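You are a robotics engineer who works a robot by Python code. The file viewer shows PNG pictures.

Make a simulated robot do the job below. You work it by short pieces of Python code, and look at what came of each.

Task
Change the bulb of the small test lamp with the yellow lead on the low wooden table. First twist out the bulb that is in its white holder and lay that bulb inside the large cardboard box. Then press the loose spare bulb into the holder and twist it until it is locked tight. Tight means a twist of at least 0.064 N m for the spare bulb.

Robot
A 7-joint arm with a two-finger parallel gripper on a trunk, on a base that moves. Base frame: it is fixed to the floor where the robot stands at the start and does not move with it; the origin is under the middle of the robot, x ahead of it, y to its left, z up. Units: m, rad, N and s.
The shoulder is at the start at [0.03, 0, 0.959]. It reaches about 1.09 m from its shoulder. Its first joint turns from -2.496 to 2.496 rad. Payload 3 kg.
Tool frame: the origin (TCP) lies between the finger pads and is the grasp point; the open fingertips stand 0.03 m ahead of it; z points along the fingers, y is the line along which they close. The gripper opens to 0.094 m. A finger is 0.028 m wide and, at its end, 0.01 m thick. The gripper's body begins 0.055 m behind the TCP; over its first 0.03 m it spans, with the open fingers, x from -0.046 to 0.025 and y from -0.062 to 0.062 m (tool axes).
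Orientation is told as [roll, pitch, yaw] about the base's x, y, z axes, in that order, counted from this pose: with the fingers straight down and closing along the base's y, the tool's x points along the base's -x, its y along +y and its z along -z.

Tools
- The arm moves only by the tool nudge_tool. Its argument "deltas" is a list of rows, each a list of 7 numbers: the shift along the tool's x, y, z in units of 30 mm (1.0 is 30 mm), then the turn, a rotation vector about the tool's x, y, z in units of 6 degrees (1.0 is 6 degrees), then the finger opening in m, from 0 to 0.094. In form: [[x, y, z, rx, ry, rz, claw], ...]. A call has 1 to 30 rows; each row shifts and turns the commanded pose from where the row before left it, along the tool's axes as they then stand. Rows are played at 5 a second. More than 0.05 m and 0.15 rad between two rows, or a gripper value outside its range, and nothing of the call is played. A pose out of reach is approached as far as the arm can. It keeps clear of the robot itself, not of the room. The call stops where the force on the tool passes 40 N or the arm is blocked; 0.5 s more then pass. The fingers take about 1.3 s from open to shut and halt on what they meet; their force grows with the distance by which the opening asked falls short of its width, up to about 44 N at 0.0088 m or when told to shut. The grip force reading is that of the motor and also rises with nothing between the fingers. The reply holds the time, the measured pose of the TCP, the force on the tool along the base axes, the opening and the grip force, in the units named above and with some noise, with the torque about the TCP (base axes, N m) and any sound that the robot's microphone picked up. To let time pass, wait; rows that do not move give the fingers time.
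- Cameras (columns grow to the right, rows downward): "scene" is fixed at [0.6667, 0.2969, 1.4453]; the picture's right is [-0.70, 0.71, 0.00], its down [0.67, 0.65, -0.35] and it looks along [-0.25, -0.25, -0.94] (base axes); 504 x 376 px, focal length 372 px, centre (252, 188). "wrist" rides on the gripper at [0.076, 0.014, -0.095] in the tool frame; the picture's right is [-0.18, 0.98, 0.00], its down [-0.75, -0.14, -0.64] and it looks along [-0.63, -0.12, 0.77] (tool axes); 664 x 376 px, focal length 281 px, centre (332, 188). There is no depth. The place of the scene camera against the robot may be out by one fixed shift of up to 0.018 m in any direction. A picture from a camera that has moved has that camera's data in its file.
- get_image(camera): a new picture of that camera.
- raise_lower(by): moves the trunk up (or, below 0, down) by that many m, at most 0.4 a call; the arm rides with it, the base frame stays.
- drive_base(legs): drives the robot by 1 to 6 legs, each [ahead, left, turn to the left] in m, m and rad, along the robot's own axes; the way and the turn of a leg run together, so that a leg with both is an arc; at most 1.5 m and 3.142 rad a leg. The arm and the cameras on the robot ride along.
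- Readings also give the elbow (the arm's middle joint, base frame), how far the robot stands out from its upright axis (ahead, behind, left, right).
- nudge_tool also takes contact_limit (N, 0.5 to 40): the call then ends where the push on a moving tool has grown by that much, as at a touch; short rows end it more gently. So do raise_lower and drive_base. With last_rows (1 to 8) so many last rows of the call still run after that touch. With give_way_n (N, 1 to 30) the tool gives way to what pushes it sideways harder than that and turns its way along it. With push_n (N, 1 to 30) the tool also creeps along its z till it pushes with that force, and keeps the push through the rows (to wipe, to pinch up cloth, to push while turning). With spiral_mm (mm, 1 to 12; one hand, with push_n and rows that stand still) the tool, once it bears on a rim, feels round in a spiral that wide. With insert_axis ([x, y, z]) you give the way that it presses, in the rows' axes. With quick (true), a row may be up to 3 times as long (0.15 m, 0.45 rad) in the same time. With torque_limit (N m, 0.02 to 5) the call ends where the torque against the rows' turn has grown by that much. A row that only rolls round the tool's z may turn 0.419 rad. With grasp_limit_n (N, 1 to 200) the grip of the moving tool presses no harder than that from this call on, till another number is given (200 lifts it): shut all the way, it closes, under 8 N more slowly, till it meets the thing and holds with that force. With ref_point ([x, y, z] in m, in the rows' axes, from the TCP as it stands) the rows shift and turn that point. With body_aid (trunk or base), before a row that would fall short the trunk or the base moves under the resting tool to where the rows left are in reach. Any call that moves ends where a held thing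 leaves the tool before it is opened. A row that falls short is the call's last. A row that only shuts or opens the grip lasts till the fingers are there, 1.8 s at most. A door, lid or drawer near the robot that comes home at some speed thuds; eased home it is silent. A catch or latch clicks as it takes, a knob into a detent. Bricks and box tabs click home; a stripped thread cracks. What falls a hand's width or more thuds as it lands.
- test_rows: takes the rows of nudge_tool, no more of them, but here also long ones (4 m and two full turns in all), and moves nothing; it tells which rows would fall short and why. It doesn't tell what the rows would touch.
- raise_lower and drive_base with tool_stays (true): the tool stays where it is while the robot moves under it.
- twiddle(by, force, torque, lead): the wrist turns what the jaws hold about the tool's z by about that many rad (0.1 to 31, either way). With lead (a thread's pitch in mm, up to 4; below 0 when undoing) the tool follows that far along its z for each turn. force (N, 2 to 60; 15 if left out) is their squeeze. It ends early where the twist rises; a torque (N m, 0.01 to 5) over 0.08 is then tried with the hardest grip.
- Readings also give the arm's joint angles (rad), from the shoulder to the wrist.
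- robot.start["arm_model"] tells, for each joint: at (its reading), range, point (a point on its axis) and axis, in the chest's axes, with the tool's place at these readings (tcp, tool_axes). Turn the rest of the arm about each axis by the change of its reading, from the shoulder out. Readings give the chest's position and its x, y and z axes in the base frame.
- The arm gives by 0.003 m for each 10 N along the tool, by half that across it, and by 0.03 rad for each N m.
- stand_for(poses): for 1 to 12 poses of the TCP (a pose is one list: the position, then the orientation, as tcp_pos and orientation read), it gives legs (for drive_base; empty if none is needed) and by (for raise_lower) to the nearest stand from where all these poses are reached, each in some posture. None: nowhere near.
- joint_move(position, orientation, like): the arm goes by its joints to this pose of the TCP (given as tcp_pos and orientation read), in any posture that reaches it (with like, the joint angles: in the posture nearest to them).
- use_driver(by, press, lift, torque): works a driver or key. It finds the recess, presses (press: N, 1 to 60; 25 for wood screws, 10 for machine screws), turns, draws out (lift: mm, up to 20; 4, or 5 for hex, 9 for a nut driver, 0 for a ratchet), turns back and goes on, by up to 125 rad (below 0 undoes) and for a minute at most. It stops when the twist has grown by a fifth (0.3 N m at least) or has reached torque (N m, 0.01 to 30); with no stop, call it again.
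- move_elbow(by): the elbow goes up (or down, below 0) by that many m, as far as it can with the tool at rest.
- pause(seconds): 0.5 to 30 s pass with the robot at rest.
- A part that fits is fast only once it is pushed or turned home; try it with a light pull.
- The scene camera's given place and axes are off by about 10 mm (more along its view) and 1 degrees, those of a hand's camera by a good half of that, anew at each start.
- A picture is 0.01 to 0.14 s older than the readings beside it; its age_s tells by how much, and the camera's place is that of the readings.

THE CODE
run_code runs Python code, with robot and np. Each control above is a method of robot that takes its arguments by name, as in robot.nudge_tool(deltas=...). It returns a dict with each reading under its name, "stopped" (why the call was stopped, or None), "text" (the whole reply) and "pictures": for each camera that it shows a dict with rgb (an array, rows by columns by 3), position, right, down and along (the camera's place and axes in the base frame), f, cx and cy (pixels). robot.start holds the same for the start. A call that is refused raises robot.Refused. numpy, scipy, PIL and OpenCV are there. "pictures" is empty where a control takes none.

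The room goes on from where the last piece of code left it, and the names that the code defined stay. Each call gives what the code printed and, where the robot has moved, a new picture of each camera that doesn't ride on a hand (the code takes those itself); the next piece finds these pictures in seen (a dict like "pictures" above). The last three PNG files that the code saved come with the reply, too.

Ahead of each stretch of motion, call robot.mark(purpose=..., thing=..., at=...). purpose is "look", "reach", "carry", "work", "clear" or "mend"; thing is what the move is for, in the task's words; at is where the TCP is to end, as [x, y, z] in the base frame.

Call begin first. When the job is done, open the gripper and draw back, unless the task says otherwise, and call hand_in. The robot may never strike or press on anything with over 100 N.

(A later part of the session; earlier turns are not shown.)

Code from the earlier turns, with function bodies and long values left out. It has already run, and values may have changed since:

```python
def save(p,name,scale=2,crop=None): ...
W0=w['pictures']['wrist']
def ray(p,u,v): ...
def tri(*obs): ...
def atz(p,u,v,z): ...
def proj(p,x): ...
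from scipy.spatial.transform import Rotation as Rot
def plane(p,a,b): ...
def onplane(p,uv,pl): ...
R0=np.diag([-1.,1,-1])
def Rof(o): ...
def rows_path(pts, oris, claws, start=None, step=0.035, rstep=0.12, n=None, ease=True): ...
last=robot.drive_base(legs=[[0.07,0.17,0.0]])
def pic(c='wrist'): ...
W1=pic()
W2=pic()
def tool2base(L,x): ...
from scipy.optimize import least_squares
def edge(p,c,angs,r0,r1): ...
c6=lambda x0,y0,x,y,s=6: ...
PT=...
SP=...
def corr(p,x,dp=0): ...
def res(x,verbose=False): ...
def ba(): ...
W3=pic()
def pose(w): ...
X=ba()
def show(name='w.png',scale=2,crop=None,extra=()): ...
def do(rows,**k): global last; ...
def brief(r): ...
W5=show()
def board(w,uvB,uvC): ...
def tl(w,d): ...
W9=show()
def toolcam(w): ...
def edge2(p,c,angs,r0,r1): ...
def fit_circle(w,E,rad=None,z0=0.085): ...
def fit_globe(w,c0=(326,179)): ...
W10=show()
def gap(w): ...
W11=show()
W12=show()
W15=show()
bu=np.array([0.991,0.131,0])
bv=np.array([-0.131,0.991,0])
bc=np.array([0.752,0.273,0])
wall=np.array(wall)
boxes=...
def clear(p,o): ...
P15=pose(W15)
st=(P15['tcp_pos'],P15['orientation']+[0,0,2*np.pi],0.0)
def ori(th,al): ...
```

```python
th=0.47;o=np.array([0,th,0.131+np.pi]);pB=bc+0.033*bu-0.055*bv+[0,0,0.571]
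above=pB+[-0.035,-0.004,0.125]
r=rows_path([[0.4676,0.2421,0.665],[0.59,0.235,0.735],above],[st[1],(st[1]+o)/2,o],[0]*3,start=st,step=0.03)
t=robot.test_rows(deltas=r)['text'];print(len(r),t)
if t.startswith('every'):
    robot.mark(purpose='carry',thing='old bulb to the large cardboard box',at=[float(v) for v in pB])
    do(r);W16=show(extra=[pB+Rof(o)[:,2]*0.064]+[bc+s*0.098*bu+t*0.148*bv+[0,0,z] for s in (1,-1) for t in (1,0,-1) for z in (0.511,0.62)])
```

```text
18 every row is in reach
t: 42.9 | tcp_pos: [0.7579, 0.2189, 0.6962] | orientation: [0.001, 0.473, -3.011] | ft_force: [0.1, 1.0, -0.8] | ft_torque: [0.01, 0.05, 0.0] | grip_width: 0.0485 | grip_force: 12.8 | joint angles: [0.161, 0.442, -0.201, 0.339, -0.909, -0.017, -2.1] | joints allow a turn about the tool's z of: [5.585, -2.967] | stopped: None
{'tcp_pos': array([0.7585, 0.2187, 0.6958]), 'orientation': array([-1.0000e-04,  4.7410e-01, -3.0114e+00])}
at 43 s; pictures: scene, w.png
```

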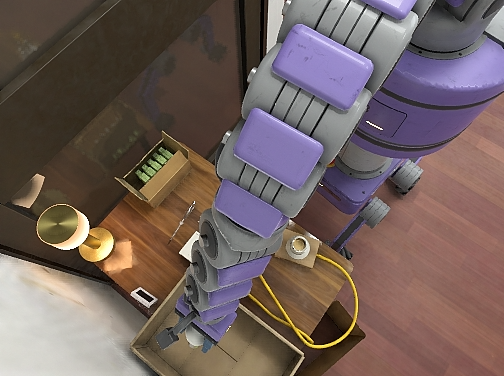

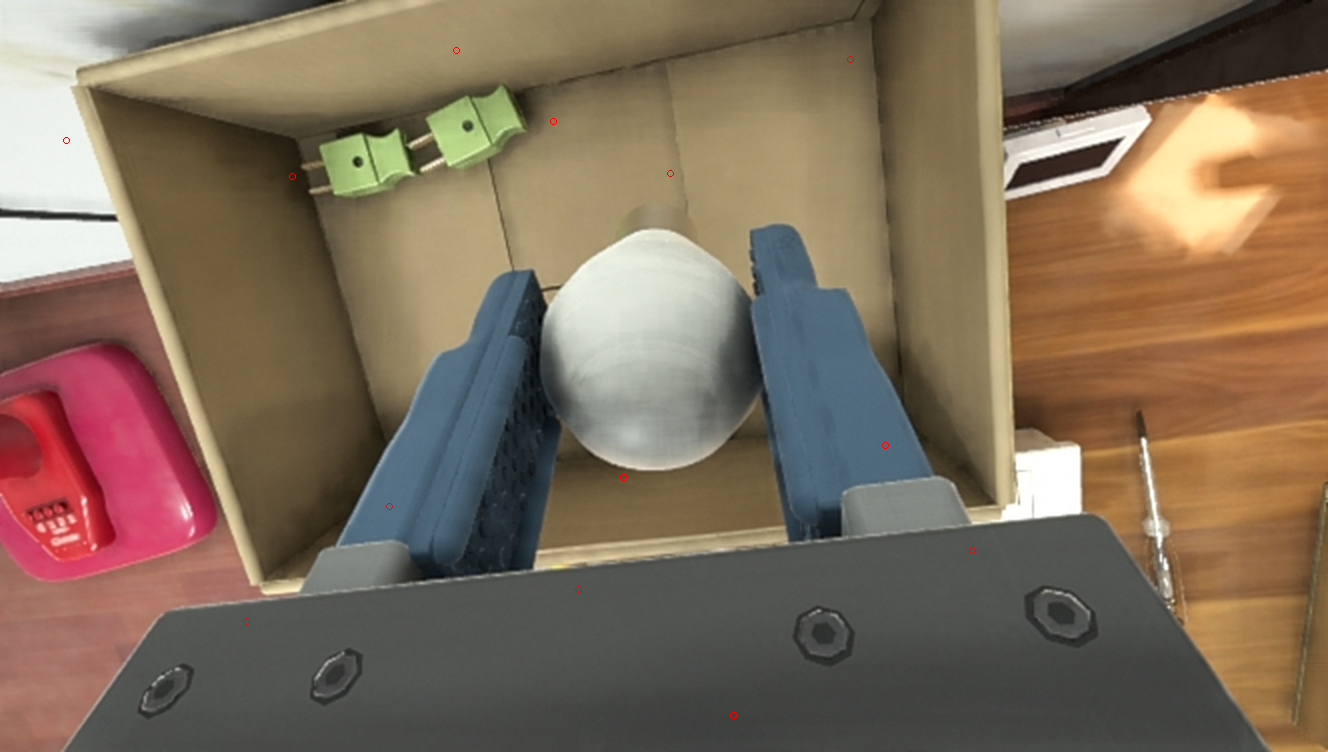

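```python
c=corr(W16,X);print(W16['age_s'])
print('tip',atz(c,570,205,0.512))
print('floor',[atz(c,*uv,0.511) for uv in [(150,68),(436,8),(194,222),(452,218)]])
print('rim',[atz(c,*uv,0.62) for uv in [(40,40),(130,294),(503,255)]])
c1=corr(W1,X);print('rim W1',tri((c1,618,145),(c,130,294)),tri((c1,409,193),(c,503,255)))
print(atz(c1,571,112,0.508),atz(c1,618,145,0.62),atz(c1,409,193,0.62),atz(c1,422.5,261,0.62))
print(last['text'])
save(seen['scene'],'s2.png',8,(240,190,380,300))
```

```text
0.03
tip [ 0.6936 -0.0125  0.512 ]
floor [array([0.8495, 0.424 , 0.511 ]), array([0.8861, 0.1303, 0.511 ]), array([0.676 , 0.4017, 0.511 ]), array([0.6796, 0.1041, 0.511 ])]
rim [array([0.8487, 0.4214, 0.62  ]), array([0.6521, 0.3969, 0.62  ]), array([0.6904, 0.1037, 0.62  ])]
rim W1 (array([0.645 , 0.4074, 0.6103]), [0.0005, 0.0005]) (array([0.6849, 0.1012, 0.6106]), [0.0024, 0.0024])
[0.6395 0.4029 0.508 ] [0.6374 0.3982 0.62  ] [0.6748 0.1014 0.62  ] [0.8702 0.1254 0.62  ]
t: 42.9
tcp_pos: [0.7579, 0.2189, 0.6962]
orientation: [0.001, 0.473, -3.011]
ft_force: [0.1, 1.0, -0.8]
ft_torque: [0.01, 0.05, 0.0]
grip_width: 0.0485
grip_force: 12.8
joint angles: [0.161, 0.442, -0.201, 0.339, -0.909, -0.017, -2.1]
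elbow: [0.5463, 0.1984, 1.1121]
joints allow a turn about the tool's z of: [5.585, -2.967]
trunk travel left (down, up): [-0.05, 0.34]
robot x, y, heading: [0.0705, 0.1706, -0.002]
stands out: [0.731, 0.294, 0.271, 0.271]
chest position: [0.0728, 0.1709, 1.0418]
chest axes: [[1.0, 0.0002, -0.0031], [-0.0002, 1.0, -0.0007], [0.0031, 0.0007, 1.0]]
at 43 s; pictures: s2.png
```

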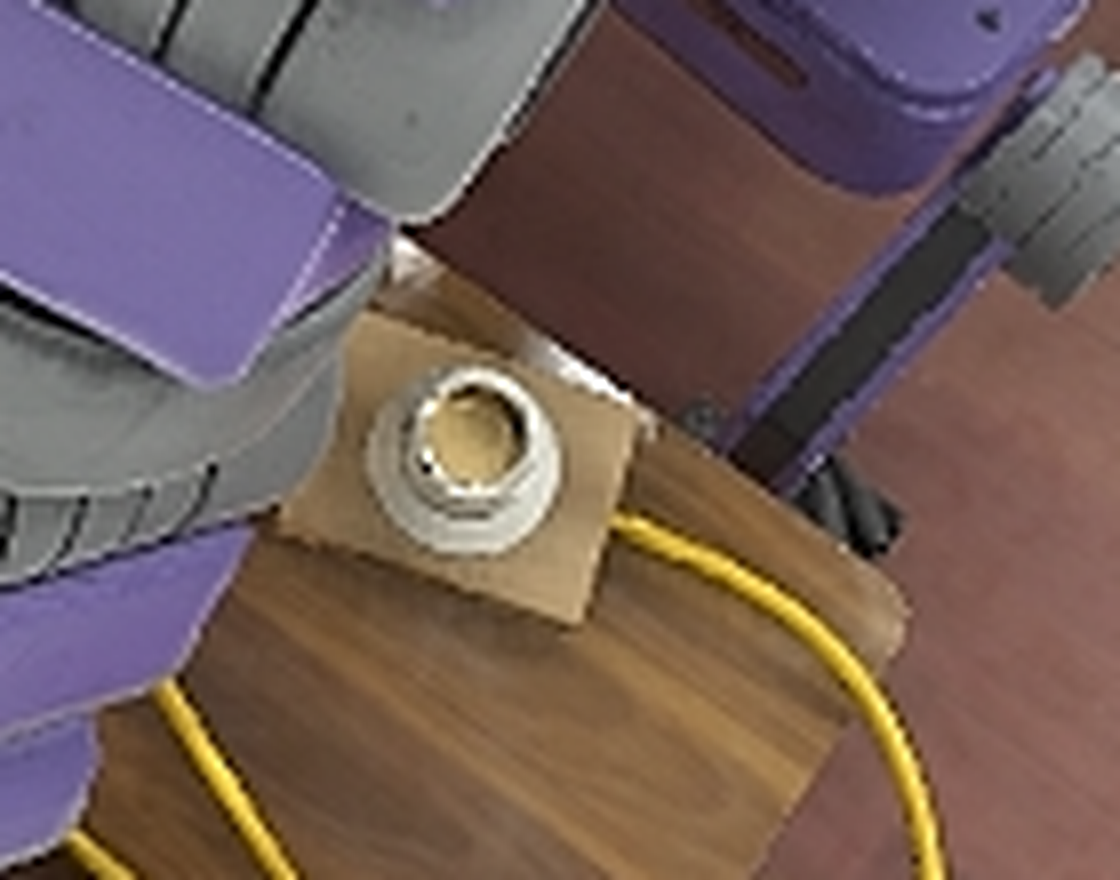

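```python
wall=wall+(np.array([0.768,0.265,0])-bc);bc=np.array([0.768,0.265,0])
pB=bc+0.03*bu-0.045*bv+[0,0,0.571];p2=pB-0.016*bu;p2[2]=0.55
P=pose(W16);st=(P['tcp_pos'],P['orientation']+[0,0,2*np.pi],0.0)
print(pB,clear(pB,o),clear(p2,o),[round(clear(st[0]+(pB-st[0])*k,o),3) for k in np.linspace(0,1,6)])
t=robot.test_rows(deltas=rows_path([pB,p2],[o,o],[0,0],start=st))['text'];print(t)
if t.startswith('every'):
    robot.mark(purpose='carry',thing='old bulb to the large cardboard box',at=[float(v) for v in pB])
    do(rows_path([pB+[0,0,0.016]],[o],[0],start=st,step=0.022))
    do([tl(W16,[0,0,-0.003])+[0,0,0,0.0]]*9,contact_limit=2.0)
    W17=show()
```

```text
[0.803625 0.224335 0.571   ] 0.02605840849023274 0.013828977424426118 [np.float64(0.057), np.float64(0.045), np.float64(0.043), np.float64(0.043), np.float64(0.036), np.float64(0.026)]
every row is in reach
t: 45.3 | tcp_pos: [0.8024, 0.224, 0.5875] | orientation: [0.001, 0.466, -3.01] | ft_force: [-1.1, -0.5, 0.3] | ft_torque: [-0.02, 0.0, -0.04] | grip_width: 0.0485 | grip_force: 12.7 | joint angles: [-0.374, 0.592, 0.208, 0.18, -2.487, -0.082, -0.75] | joints allow a turn about the tool's z of: [3.665, -2.618] | stopped: None
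t: 47.1 | tcp_pos: [0.8024, 0.2245, 0.5747] | orientation: [0.0, 0.468, -3.007] | ft_force: [0.5, 0.7, 0.0] | ft_torque: [0.01, -0.02, 0.02] | grip_width: 0.0485 | grip_force: 12.5 | joint angles: [-0.372, 0.607, 0.201, 0.168, -2.471, -0.084, -0.745] | joints allow a turn about the tool's z of: [3.665, -2.618] | stopped in row 7: the force on the tool changed by as much as was asked; the commanded pose now lies on the row's line, as far along as the tool got | stopped: stopped in row 7: the force on the tool changed by as much as was asked; the commanded pose now lies on the row's line, as far along as the tool got
{'tcp_pos': array([0.8012, 0.224 , 0.5747]), 'orientation': array([-1.300e-03,  4.677e-01, -3.010e+00])}
at 47 s; pictures: scene, w.png
```

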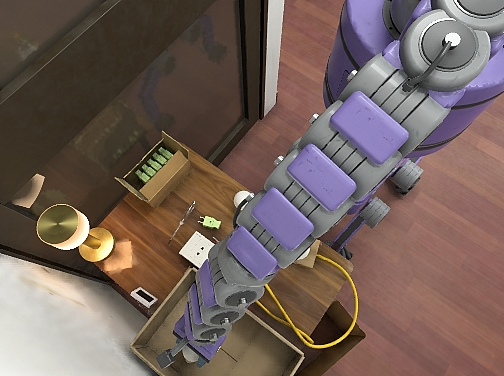

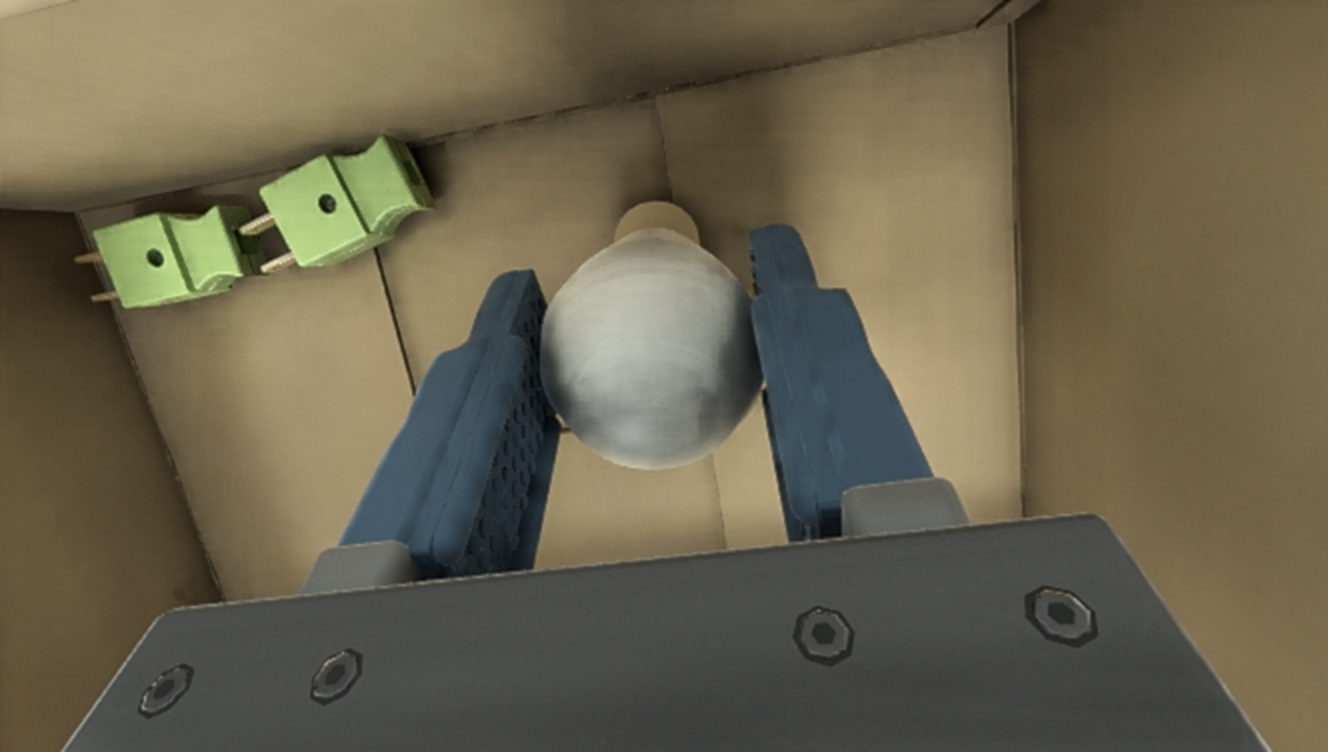

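```python
P=pose(W17);p0=P['tcp_pos']
arc=[(-0.005,-0.0025),(-0.010,-0.005),(-0.015,-0.008),(-0.019,-0.011),(-0.021,-0.015),(-0.021,-0.019),(-0.021,-0.023)]
pts=[p0]+[p0+a*bu+[0,0,z] for a,z in arc]
print(clear(pts[-1],o))
rows=[tl(W17,b-a)+[0,0,0,0.0] for a,b in zip(pts,pts[1:])]
print(robot.test_rows(deltas=rows)['text'])
robot.mark(purpose='carry',thing='old bulb to the large cardboard box',at=[float(v) for v in pts[-1]])
do(rows,grasp_limit_n=4,contact_limit=7)
W18=show()
```

```text
0.007960190139042249
every row is in reach
t: 49.6 | tcp_pos: [0.7815, 0.2225, 0.5523] | orientation: [0.002, 0.466, -3.008] | ft_force: [0.4, 0.4, 1.1] | ft_torque: [0.01, 0.01, 0.01] | grip_width: 0.0488 | grip_force: 6.1 | joint angles: [-0.182, 0.6, 0.079, 0.202, -2.271, -0.033, -0.946] | joints allow a turn about the tool's z of: [4.014, -2.618] | stopped: None
{'tcp_pos': array([0.7793, 0.222 , 0.5527]), 'orientation': array([ 1.500e-03,  4.656e-01, -3.008e+00])}
at 50 s; pictures: scene, w.png
```

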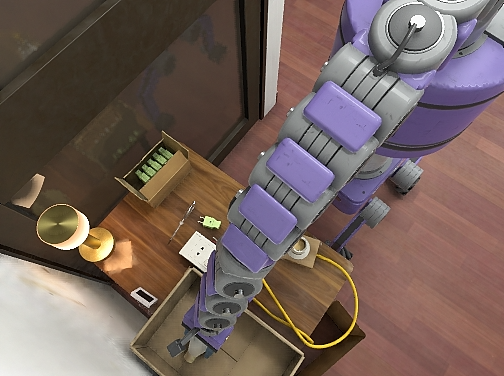

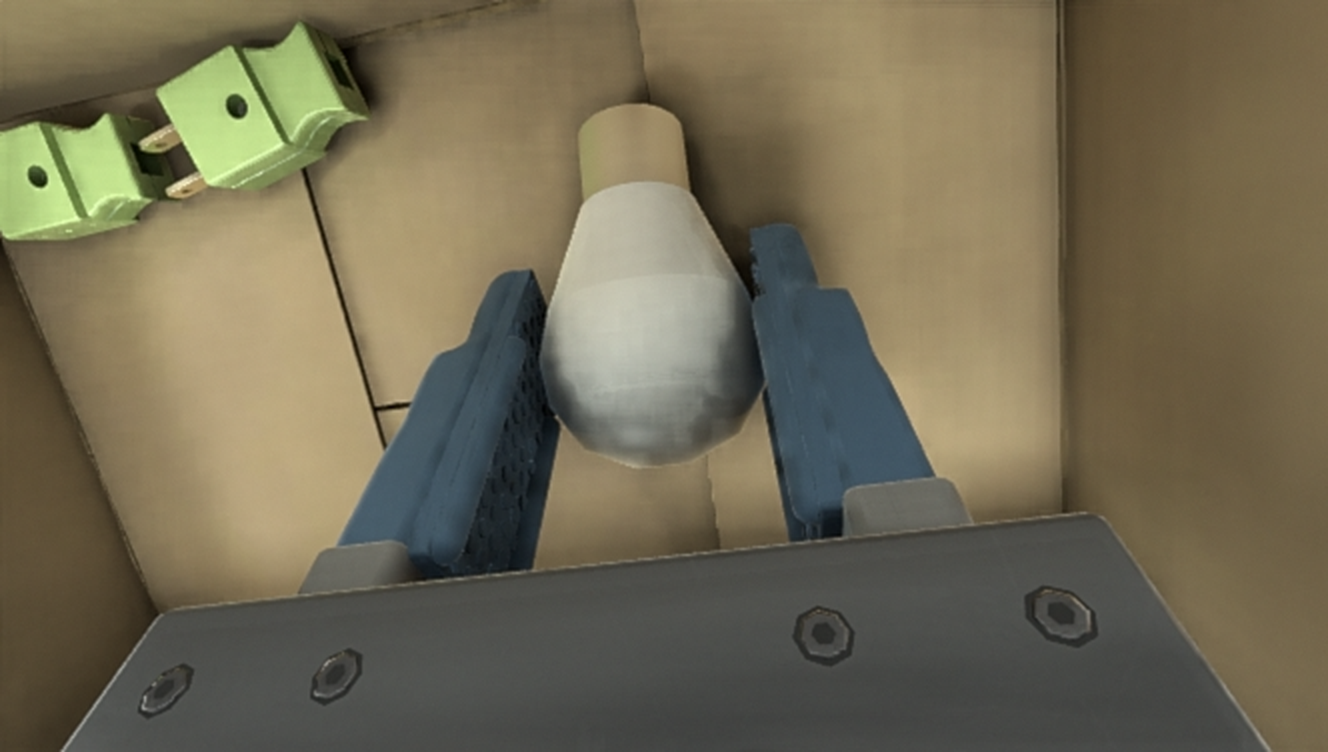

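```python
P=pose(W18);st=(P['tcp_pos'],P['orientation']+[0,0,2*np.pi],0.07)
oS=np.array([0,0,3.27])
r=rows_path([st[0]+[-0.002,0,0.09],[0.74,0.21,0.715],[0.60,0.13,0.715],[0.476,0.063,0.64]],[st[1],st[1],(st[1]+oS)/2,oS],[0.07,0.07,0.074,0.074],start=st,step=0.032)
t=robot.test_rows(deltas=r)['text'];print(len(r),t)
if t.startswith('every'):
    robot.mark(purpose='clear',thing='old bulb in the large cardboard box',at=[float(v) for v in st[0]])
    do([[0,0,0,0,0,0,g] for g in (0.053,0.057,0.063,0.07)])
    robot.mark(purpose='reach',thing='loose spare bulb',at=[0.476,0.063,0.571])
    do(r);W19=show(extra=[[0.4747,0.0634,0.5653]])
```

```text
22 every row is in reach
t: 51.4 | tcp_pos: [0.7821, 0.2221, 0.5531] | orientation: [0.004, 0.464, -3.006] | ft_force: [-0.2, 0.2, 0.0] | mean force: [-0.13, -0.12, -0.05] | ft_torque: [-0.01, -0.02, -0.01] | grip_width: 0.0694 | grip_force: 0.1 | joint angles: [-0.211, 0.6, 0.098, 0.201, -2.281, -0.038, -0.939] | joints allow a turn about the tool's z of: [4.014, -2.618] | stopped: None
t: 56.4 | tcp_pos: [0.4772, 0.062, 0.6395] | orientation: [-0.004, 0.004, -3.015] | ft_force: [-0.2, -0.8, -0.8] | ft_torque: [0.0, 0.0, -0.01] | grip_width: 0.0729 | grip_force: 0.0 | joint angles: [0.599, 0.396, -0.513, 0.485, -1.096, -0.122, -1.806] | joints allow a turn about the tool's z of: [6.283, -1.396] | stopped: None
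{'tcp_pos': array([0.4768, 0.0614, 0.6391]), 'orientation': array([-0.0038,  0.007 , -3.0159])}
at 56 s; pictures: scene, w.png
```

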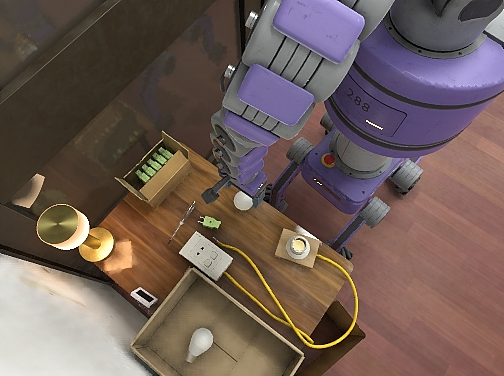

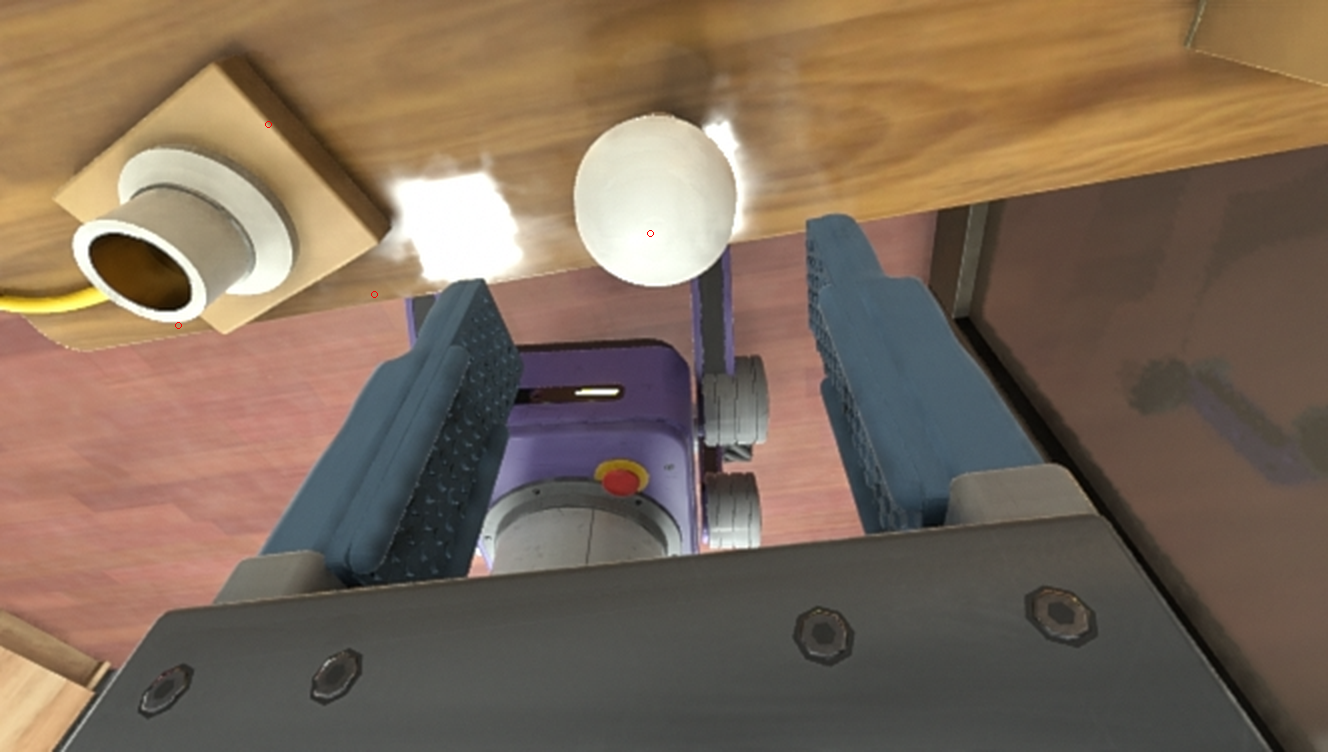

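```python
def dark(w,uv,r=4):
    G=w['rgb'][:,:,1].astype(float);u,v=int(uv[0]),int(uv[1]);a=G[v-r:v+r+1,u-r:u+r+1];m=np.clip((np.percentile(a,70)+a.min())/2-a,0,None)
    vv,uu=np.mgrid[v-r:v+r+1,u-r:u+r+1];return ((m*uu).sum()/m.sum()+.5,(m*vv).sum()/m.sum()+.5)
Xold=X.copy()
Ws=[W0,W1,W2,W3,W5,W9,W10,W12,W15,W16,W19,W11]
PT['plug']={j:dark(Ws[j],uv) for j,uv in {1:(354,115.2),3:(141,241),4:(80.5,204),5:(497.3,252),6:(494.3,251.5),7:(64.5,181.5),8:(508.3,231.7)}.items()}
PT['tip'][9]=(569.5,205);PT['x1'][10]=(593,23.5)
SP['spare'][10]=edge(W19,(328,102),range(60,200,10),32,48)
SP['spare'][11]=edge(W11,(630,165),range(60,150,10),30,60)
X=ba()
```

```text
finger [ 0.04 -0.15]
finger [0.18 1.41]
finger [0.21 0.02]
finger [-0.13 -1.81]
bA [0.5097 0.1965 0.5158] [-0.1  0.3  0.1 -0.3]
bB [0.4372 0.1884 0.5125] [ 0.3  0.3 -0.2  0.6  0.1  0.  -0.1 -0.4]
bC [0.4256 0.2874 0.5116] [-0.  -0.1 -0.  -0.1  0.   0.1]
sk [0.5992 0.1421 0.5327] [-0.1 -0.2 -0.  -0.3  0.1  0.3]
tape [0.6576 0.2897 0.5697] [ 0.1  0.1  0.2  0.3 -0.2 -0.3]
x1 [ 0.5005 -0.1231  0.4998] [-0.3 -1.1  0.7 -0.3 -0.1  0.4  0.1 -0.1]
x2 [ 0.6483 -0.1098  0.5627] [-0.1 -1.1  0.   0.  -0.5  0.4  0.5  0. ]
x3 [ 0.6481 -0.131   0.5968] [-0.3  0.3  0.4 -0.6 -0.   0.1]
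x4 [ 0.669  -0.2043  0.5984] [-0. -0.  0.  0.]
tip [ 0.6917 -0.0101  0.5034] [-0.7  0.9  0.1 -0.  -0.2  0.2]
plug [0.5726 0.0292 0.5153] [-0.   0.  -0.2  0.3  1.  -0.1 -0.1 -0.  -0.1  0.3 -0.1 -0.3  0.3 -0. ]
old 0 [0.4679 0.2421 0.5953 0.0248] [-0.1  0.1  0.2  0.2  0.2 -0.   0.2  0.5]
old 1 [0.4679 0.2421 0.5953 0.0248] [ 0.3  0.2 -0.1  0.   0.1  0.  -0.2 -0.3 -0.1 -0.2 -0.1 -0.  -0.2 -0.1
 -0.   0.2  0.1  0.2 -0.  -0.1]
old 2 [0.4679 0.2421 0.5953 0.0248] [-0.  -0.5  0.1  0.4  0.4  0.2 -0.1 -0.3 -0.7 -0.4 -0.5 -0.5 -0.2  0.1
  0.2  0.5  0.4 -0.1 -0.2]
old 3 [0.4679 0.2421 0.5953 0.0248] [-0.3  0.5 -0.1 -0.1  0.1  0.3  0.2  0.2  0.3  0.1 -0.6]
spare 0 [0.4798 0.0616 0.5579 0.025 ] [ 0.1  0.3  0.1 -0.   0.1  0.2  0.2  0.1 -0.1 -0.   0.   0.2 -0.   0.1
 -0.2 -0.2 -0.1  0.1  0.1 -0.1]
spare 1 [0.4798 0.0616 0.5579 0.025 ] [ 0.  -0.1 -0.2 -0.1 -0.   0.   0.2  0.2  0.1  0.2  0.   0.2  0.2  0.3
  0.  -0.1 -0.3 -0.  -0.2 -0.  -0.  -0.2]
spare 2 [0.4798 0.0616 0.5579 0.025 ] [-0.1  0.1  0.2 -0.3 -0.3  0.1  0.3  0.3  0.4  0.3  0.2  0.3  0.4 -0.1
 -0.5 -0.1 -0.  -0.3  0.1]
spare 3 [0.4798 0.0616 0.5579 0.025 ] [-0.2  0.1 -0.4 -0.5  0.1  0.5  0.1 -0.1 -0.6 -0.7 -0.5 -0.2  0.4  0.3
 -0.3  0.3 -0.  -0.1  0.4]
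spare 10 [0.4798 0.0616 0.5579 0.025 ] [ 0.4  0.1  0.  -0.2 -0.3 -0.   0.1  0.1  0.4  0.2  0.1 -0.3 -0.4 -0. ]
spare 11 [0.4798 0.0616 0.5579 0.025 ] [-0.1  0.2  0.5 -0.3 -0.6 -0.5  0.   0.2 -0.2]
[-0.0051  0.0036  0.0098 -0.0019 -0.0108  0.0024  0.0135  0.0477  0.0293
 -0.0001 -0.001  -0.     -0.0002  0.0005 -0.0002  0.0009 -0.0001  0.0008
 -0.     -0.0003 -0.      0.0001  0.0007 -0.0005 -0.0001  0.     -0.
 -0.0001 -0.0001  0.0001 -0.0002 -0.0002 -0.      0.0002 -0.      0.0001
 -0.0001  0.0002 -0.0001  0.0006  0.0001 -0.0001 -0.0005  0.      0.0002]
at 56 s; pictures: none, as the robot has not moved
```

```python
P=pose(W19);st=(P['tcp_pos'],P['orientation']+[0,0,2*np.pi],0.074)
robot.mark(purpose='reach',thing='loose spare bulb',at=[0.4802,0.0616,0.563])
do(rows_path([[0.4802,0.0616,0.605],[0.4802,0.0616,0.563]],[oS,oS],[0.072,0.064],start=st,step=0.016))
W20=show(extra=[[0.4798,0.0616,0.5579]])
save(W19,'w2.png',7,(15,15,205,180))
```

```text
t: 59.0 | tcp_pos: [0.4794, 0.063, 0.5617] | orientation: [0.0, -0.003, -3.008] | ft_force: [-1.0, -0.3, 0.3] | ft_torque: [0.0, 0.01, 0.03] | grip_width: 0.0622 | grip_force: 0.1 | joint angles: [0.745, 0.489, -0.487, 0.417, -1.185, -0.031, -1.866] | joints allow a turn about the tool's z of: [6.283, -2.443] | stopped: None
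{'tcp_pos': array([0.4796, 0.063 , 0.5618]), 'orientation': array([-1.2000e-03, -3.8000e-03, -3.0061e+00])}
at 59 s; pictures: scene, w.png, w2.png
```

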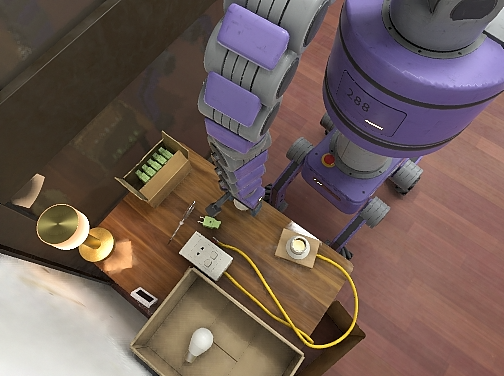

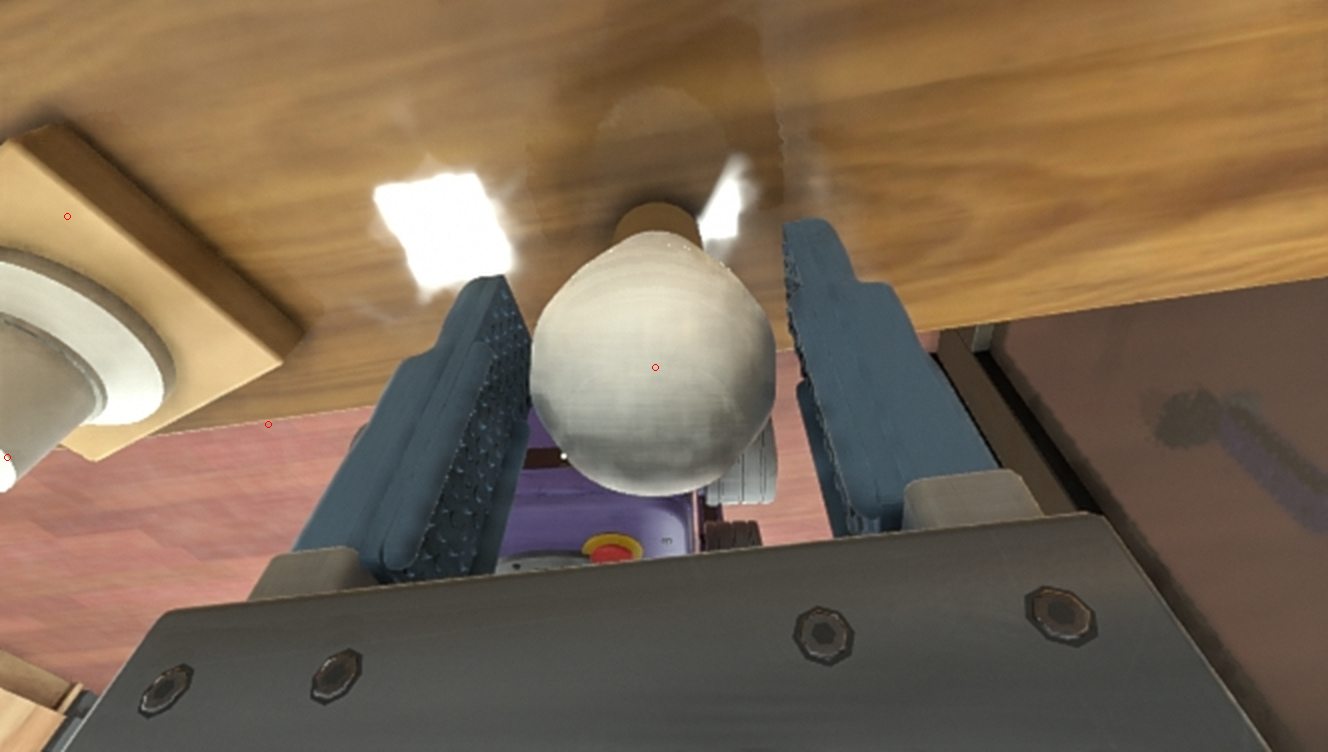

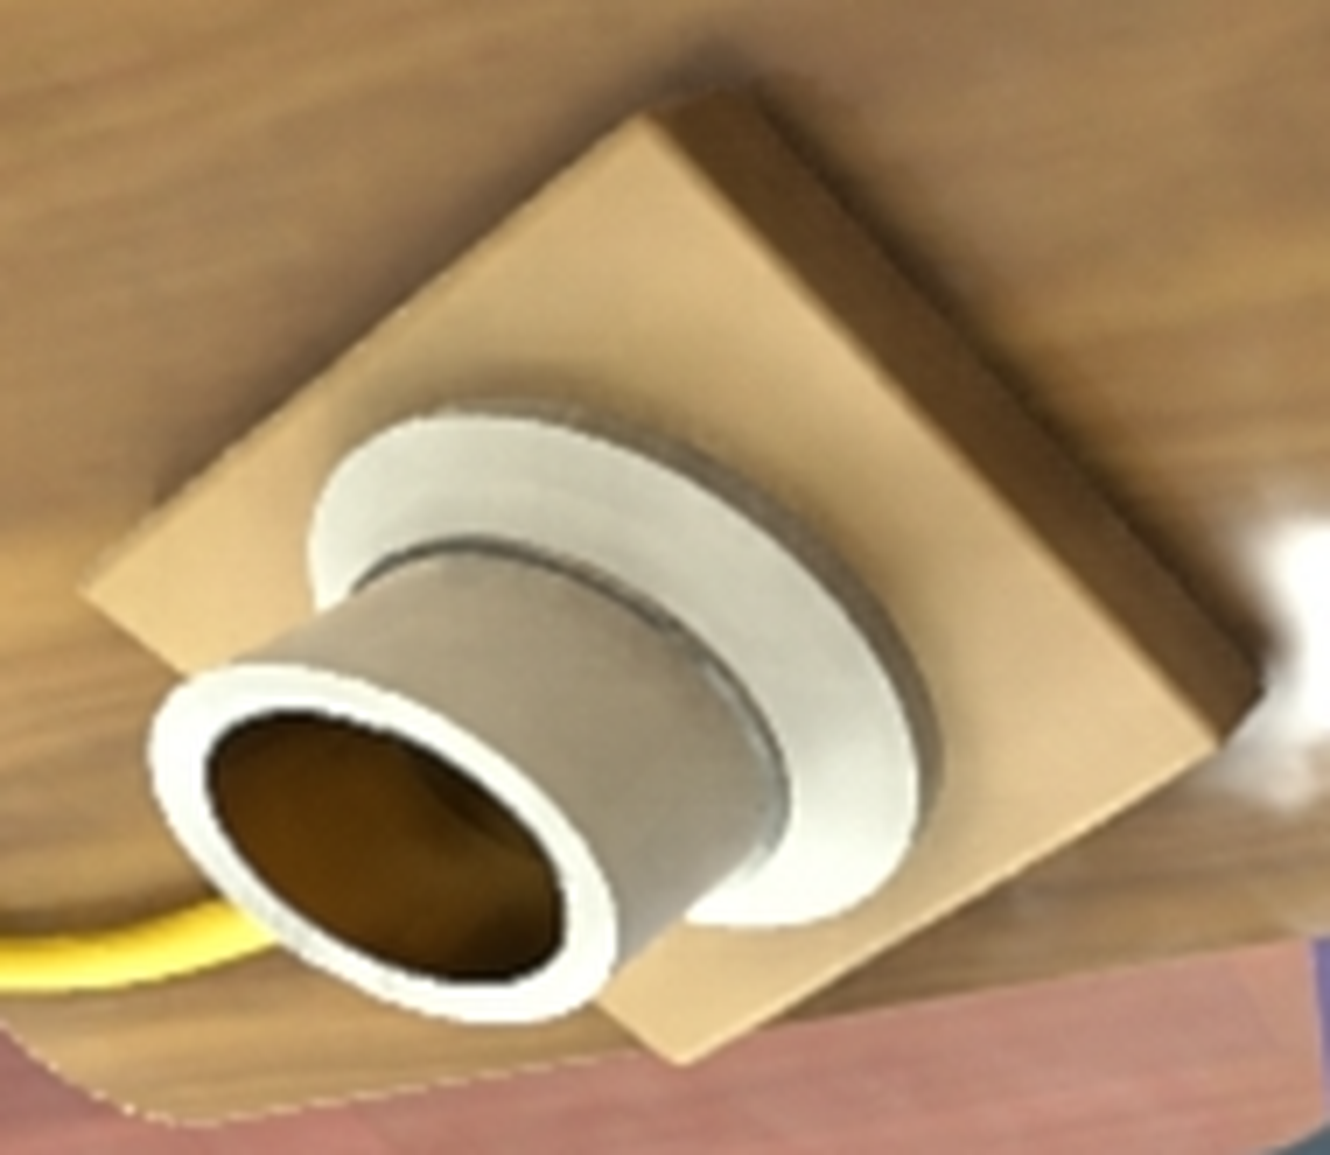

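```python
BP={'bA':[0.5097,0.1965,0.5125],'bB':[0.4372,0.1884,0.5125],'bC':[0.4256,0.2874,0.512]}
c=corr(W19,X);k=[atz(c,*c6(15,15,*q,7),0.512) for q in [(645,110),(1220,745),(680,1067),(78,595)]];print(k,np.mean(k,0))
def circ(w,E,z0,r0,xy=None):
    c=corr(w,X)
    f=lambda x:[(np.linalg.norm((lambda o,d:o+d*(x[2]-o[2])/d[2])(*ray(c,*uv))[:2]-x[:2])-x[3])*1500 for uv in E]+([] if xy is None else list((x[:2]-xy)/0.0005))
    return least_squares(f,[0.468,0.238,z0,r0],x_scale=0.001).x.round(4)
H=np.mean(k,0)[:2]
print('outer',circ(W19,[c6(15,15,*q,7) for q in [(148,745),(185,682),(280,663),(400,698),(520,775),(600,870),(617,945),(580,1008),(500,1025),(380,995),(260,925),(175,830)]],0.555,0.02,H))
print('inner',circ(W19,[c6(15,15,*q,7) for q in [(205,770),(235,722),(310,709),(400,735),(490,792),(550,865),(566,920),(540,970),(475,984),(385,960),(290,905),(228,840)]],0.555,0.015,H))
def globe(w,c0=(327,187),angs=range(0,181,8)):
    c=toolcam(w);G=w['rgb'].astype(float);E=edge({'rgb':np.dstack([G[:,:,1]]*3)},c0,angs,52,68)
    def f(x): return [(np.linalg.norm(np.cross(x-ray(c,*uv)[0],ray(c,*uv)[1]))-0.0249)*2200 for uv in E]
    s=least_squares(f,[0,0,0.006],x_scale=0.001,loss='soft_l1',f_scale=0.3);return s.x.round(4),len(E),np.round(s.fun,1)
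print(globe(W20))
```

```text
[array([0.5195, 0.2093, 0.512 ]), array([0.4508, 0.1797, 0.512 ]), array([0.4095, 0.2707, 0.512 ]), array([0.4768, 0.3019, 0.512 ])] [0.46415 0.2404  0.512  ]
outer [0.4642 0.2404 0.5553 0.0199]
inner [0.4644 0.2405 0.555  0.0152]
(array([-0.0006,  0.0011,  0.0032]), 13, array([ 0. ,  0. , -0.1, -0.1,  0.1, -0. ,  0.2,  0.1, -0.1,  0.1, -1.1,
        0.3, -0.1]))
at 59 s; pictures: none, as the robot has not moved
```

```python
robot.mark(purpose='reach',thing='loose spare bulb',at=[0.4795,0.0619,0.562])
do([[-0.0003/0.03,0.0011/0.03,0,0,0,0,0.057],[0,0,0,0,0,0,0.0]],grasp_limit_n=18)
W21=show();print(globe(W21,angs=range(35,150,6)))
```

```text
t: 60.2 | tcp_pos: [0.4799, 0.0622, 0.5622] | orientation: [0.002, -0.003, -3.008] | ft_force: [-0.3, -0.5, 1.1] | ft_torque: [-0.02, 0.02, 0.02] | grip_width: 0.0487 | grip_force: 16.9 | joint angles: [0.749, 0.489, -0.49, 0.417, -1.183, -0.03, -1.866] | joints allow a turn about the tool's z of: [6.283, -2.443] | stopped: None
{'tcp_pos': array([0.4792, 0.0632, 0.5617]), 'orientation': array([ 2.2000e-03, -6.6000e-03, -3.0064e+00])}
(array([-0.0039, -0.0009,  0.0058]), 12, array([ 0.1,  0.3, -0.1, -0. , -0.4, -0.4, -0.1, -0. ,  0.2,  0.3,  0.3,
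       -0.3]))
at 60 s; pictures: scene, w.png
```

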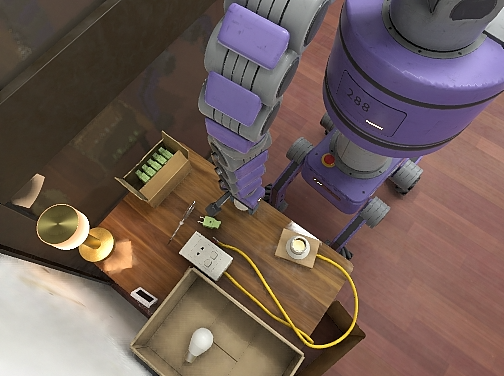

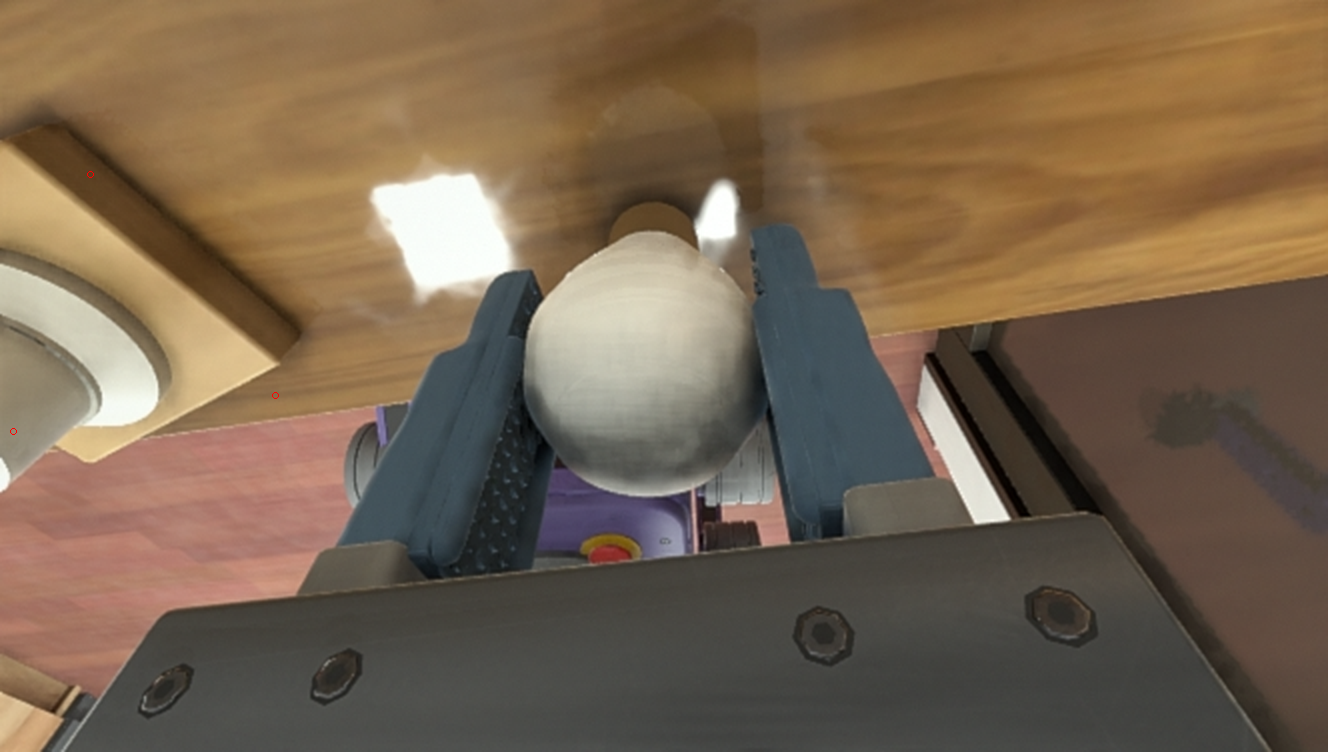

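```python
P=pose(W21);st=(P['tcp_pos'],P['orientation']+[0,0,2*np.pi],0.0)
oH=np.array([0.001,-0.003,3.275])
r=rows_path([[0.479,0.068,0.605],[0.472,0.15,0.648],[0.4645,0.232,0.645],[0.4643,0.2404,0.627]],[oH]*4,[0]*4,start=st,step=0.026)
t=robot.test_rows(deltas=r)['text'];print(len(r),t)
if t.startswith('every'):
    robot.mark(purpose='carry',thing='spare bulb to the white holder',at=[0.4643,0.2404,0.605])
    do(r);W22=show(extra=[[0.4643+0.0199*np.cos(a),0.2404+0.0199*np.sin(a),0.5552] for a in np.arange(0,6.28,0.3)],scale=6,crop=(230,20,430,180))
    for w in (W21,W22): print(np.abs(w['rgb'][120:245,270:380].astype(int)-W21['rgb'][120:245,270:380]).mean())
    save(W22,'w2.png',2)
```

```text
14 every row is in reach
t: 64.1 | tcp_pos: [0.4663, 0.2384, 0.6263] | orientation: [0.003, 0.001, -3.016] | ft_force: [-0.6, -0.1, -0.4] | ft_torque: [-0.01, 0.03, -0.02] | grip_width: 0.0486 | grip_force: 16.2 | joint angles: [0.087, 0.41, -0.476, 0.503, -0.864, -0.119, -1.599] | joints allow a turn about the tool's z of: [6.283, -1.745] | stopped: None
{'tcp_pos': array([0.4655, 0.2392, 0.6256]), 'orientation': array([ 3.2000e-03,  5.0000e-04, -3.0153e+00])}
0.0
19.738254545454545
at 64 s; pictures: scene, w.png, w2.png
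```

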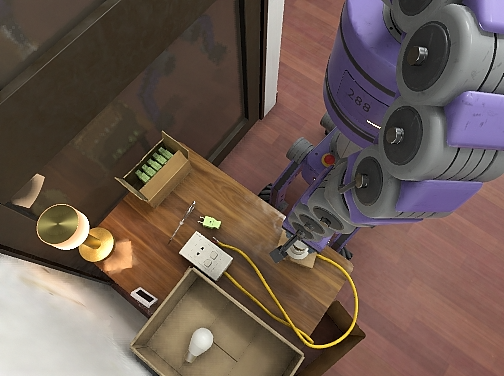

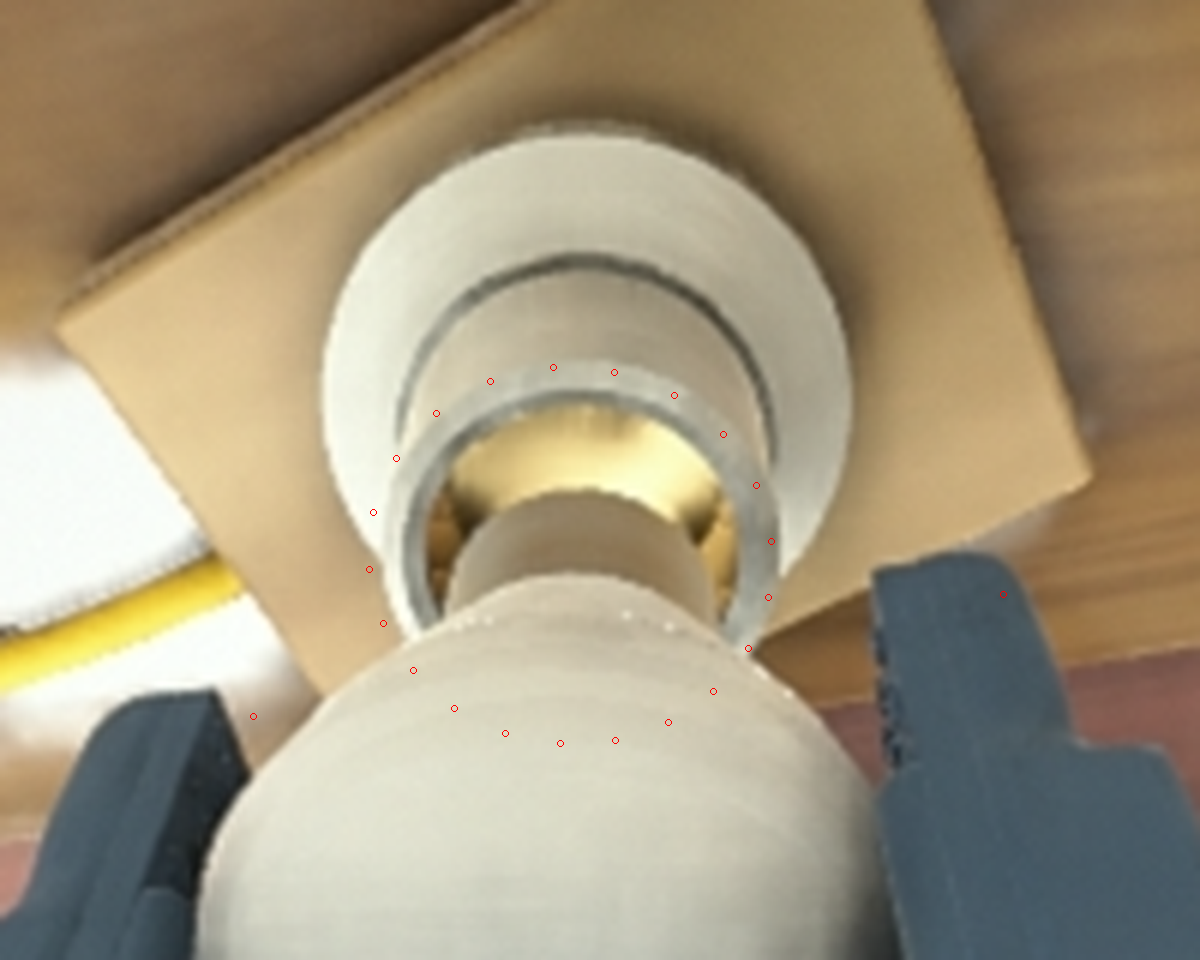

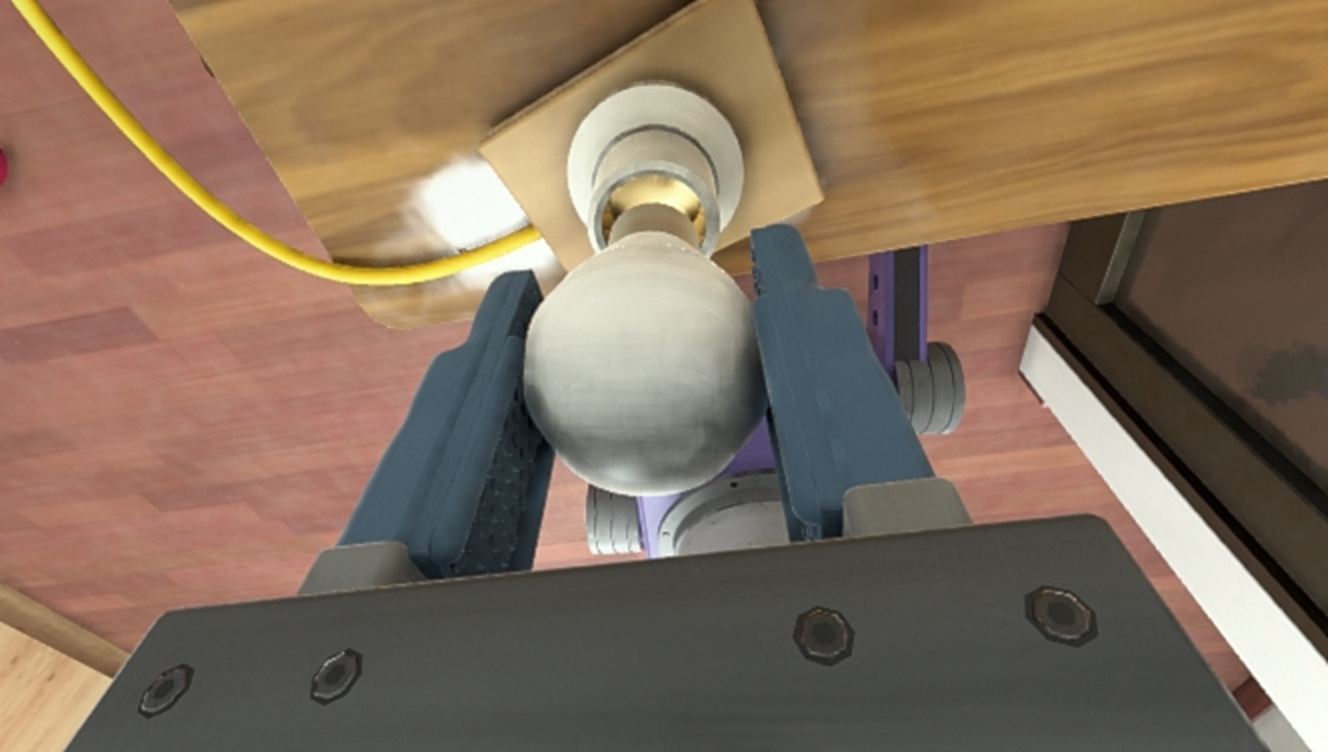

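```python
def tcirc(w,E,z):
    c=toolcam(w);Q=np.array([(lambda o,d:o+d*(z-o[2])/d[2])(*ray(c,*uv))[:2] for uv in E])
    return least_squares(lambda x:(np.linalg.norm(Q-x[:2],axis=1)-x[2])*1000,[0,0,0.015],x_scale=0.001).x.round(4)
print('rim',tcirc(W22,[c6(230,20,*q) for q in [(384,560),(402,465),(470,392),(580,361),(690,390),(762,465),(781,560),(765,630),(400,620)]],0.6256-0.5552))
print('base',tcirc(W22,[c6(230,20,*q) for q in [(452,580),(470,540),(520,502),(580,489),(640,500),(690,540),(710,585)]],0.0612))
print(globe(W22,c0=(324,187),angs=range(40,200,6)))
```

```text
rim [-0.0005 -0.0002  0.0196]
base [-0.0016 -0.0004  0.0126]
(array([-0.0013, -0.0005,  0.0039]), 24, array([-0.6, -0.2,  0.1,  0.2,  0.3,  0.3,  0.3, -0.2, -0.3, -0.3, -0.1,
       -0. ,  0.2,  0.1,  3.1, -1.3, -0.7, -0. ,  0.5,  0.2, -0. , -0.4,
       -0.2,  0.7]))
at 64 s; pictures: none, as the robot has not moved
```

```python
robot.mark(purpose='carry',thing='spare bulb to the white holder',at=[0.466,0.2395,0.604])
rows=[[0.0008/0.03,0.0002/0.03,0.004/0.03,0,0,0,0.0]]+[[0,0,0.004/0.03,0,0,0,0.0]]*3+[[0,0,0.002/0.03,0,0,0,0.0]]*6
do(rows,contact_limit=4)
W23=show()
```

```text
t: 66.4 | tcp_pos: [0.4668, 0.2394, 0.6047] | orientation: [0.0, 0.001, -3.017] | ft_force: [0.2, -0.6, 1.0] | ft_torque: [0.09, -0.02, -0.02] | grip_width: 0.0486 | grip_force: 16.2 | joint angles: [0.159, 0.433, -0.506, 0.48, -0.84, -0.103, -1.614] | joints allow a turn about the tool's z of: [6.283, -1.745] | stopped in row 9: the force on the tool changed by as much as was asked; the commanded pose now lies on the row's line, as far along as the tool got | stopped: stopped in row 9: the force on the tool changed by as much as was asked; the commanded pose now lies on the row's line, as far along as the tool got
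{'tcp_pos': array([0.4666, 0.2386, 0.604 ]), 'orientation': array([ 1.0000e-04, -6.0000e-04, -3.0176e+00])}
at 66 s; pictures: scene, w.png
```

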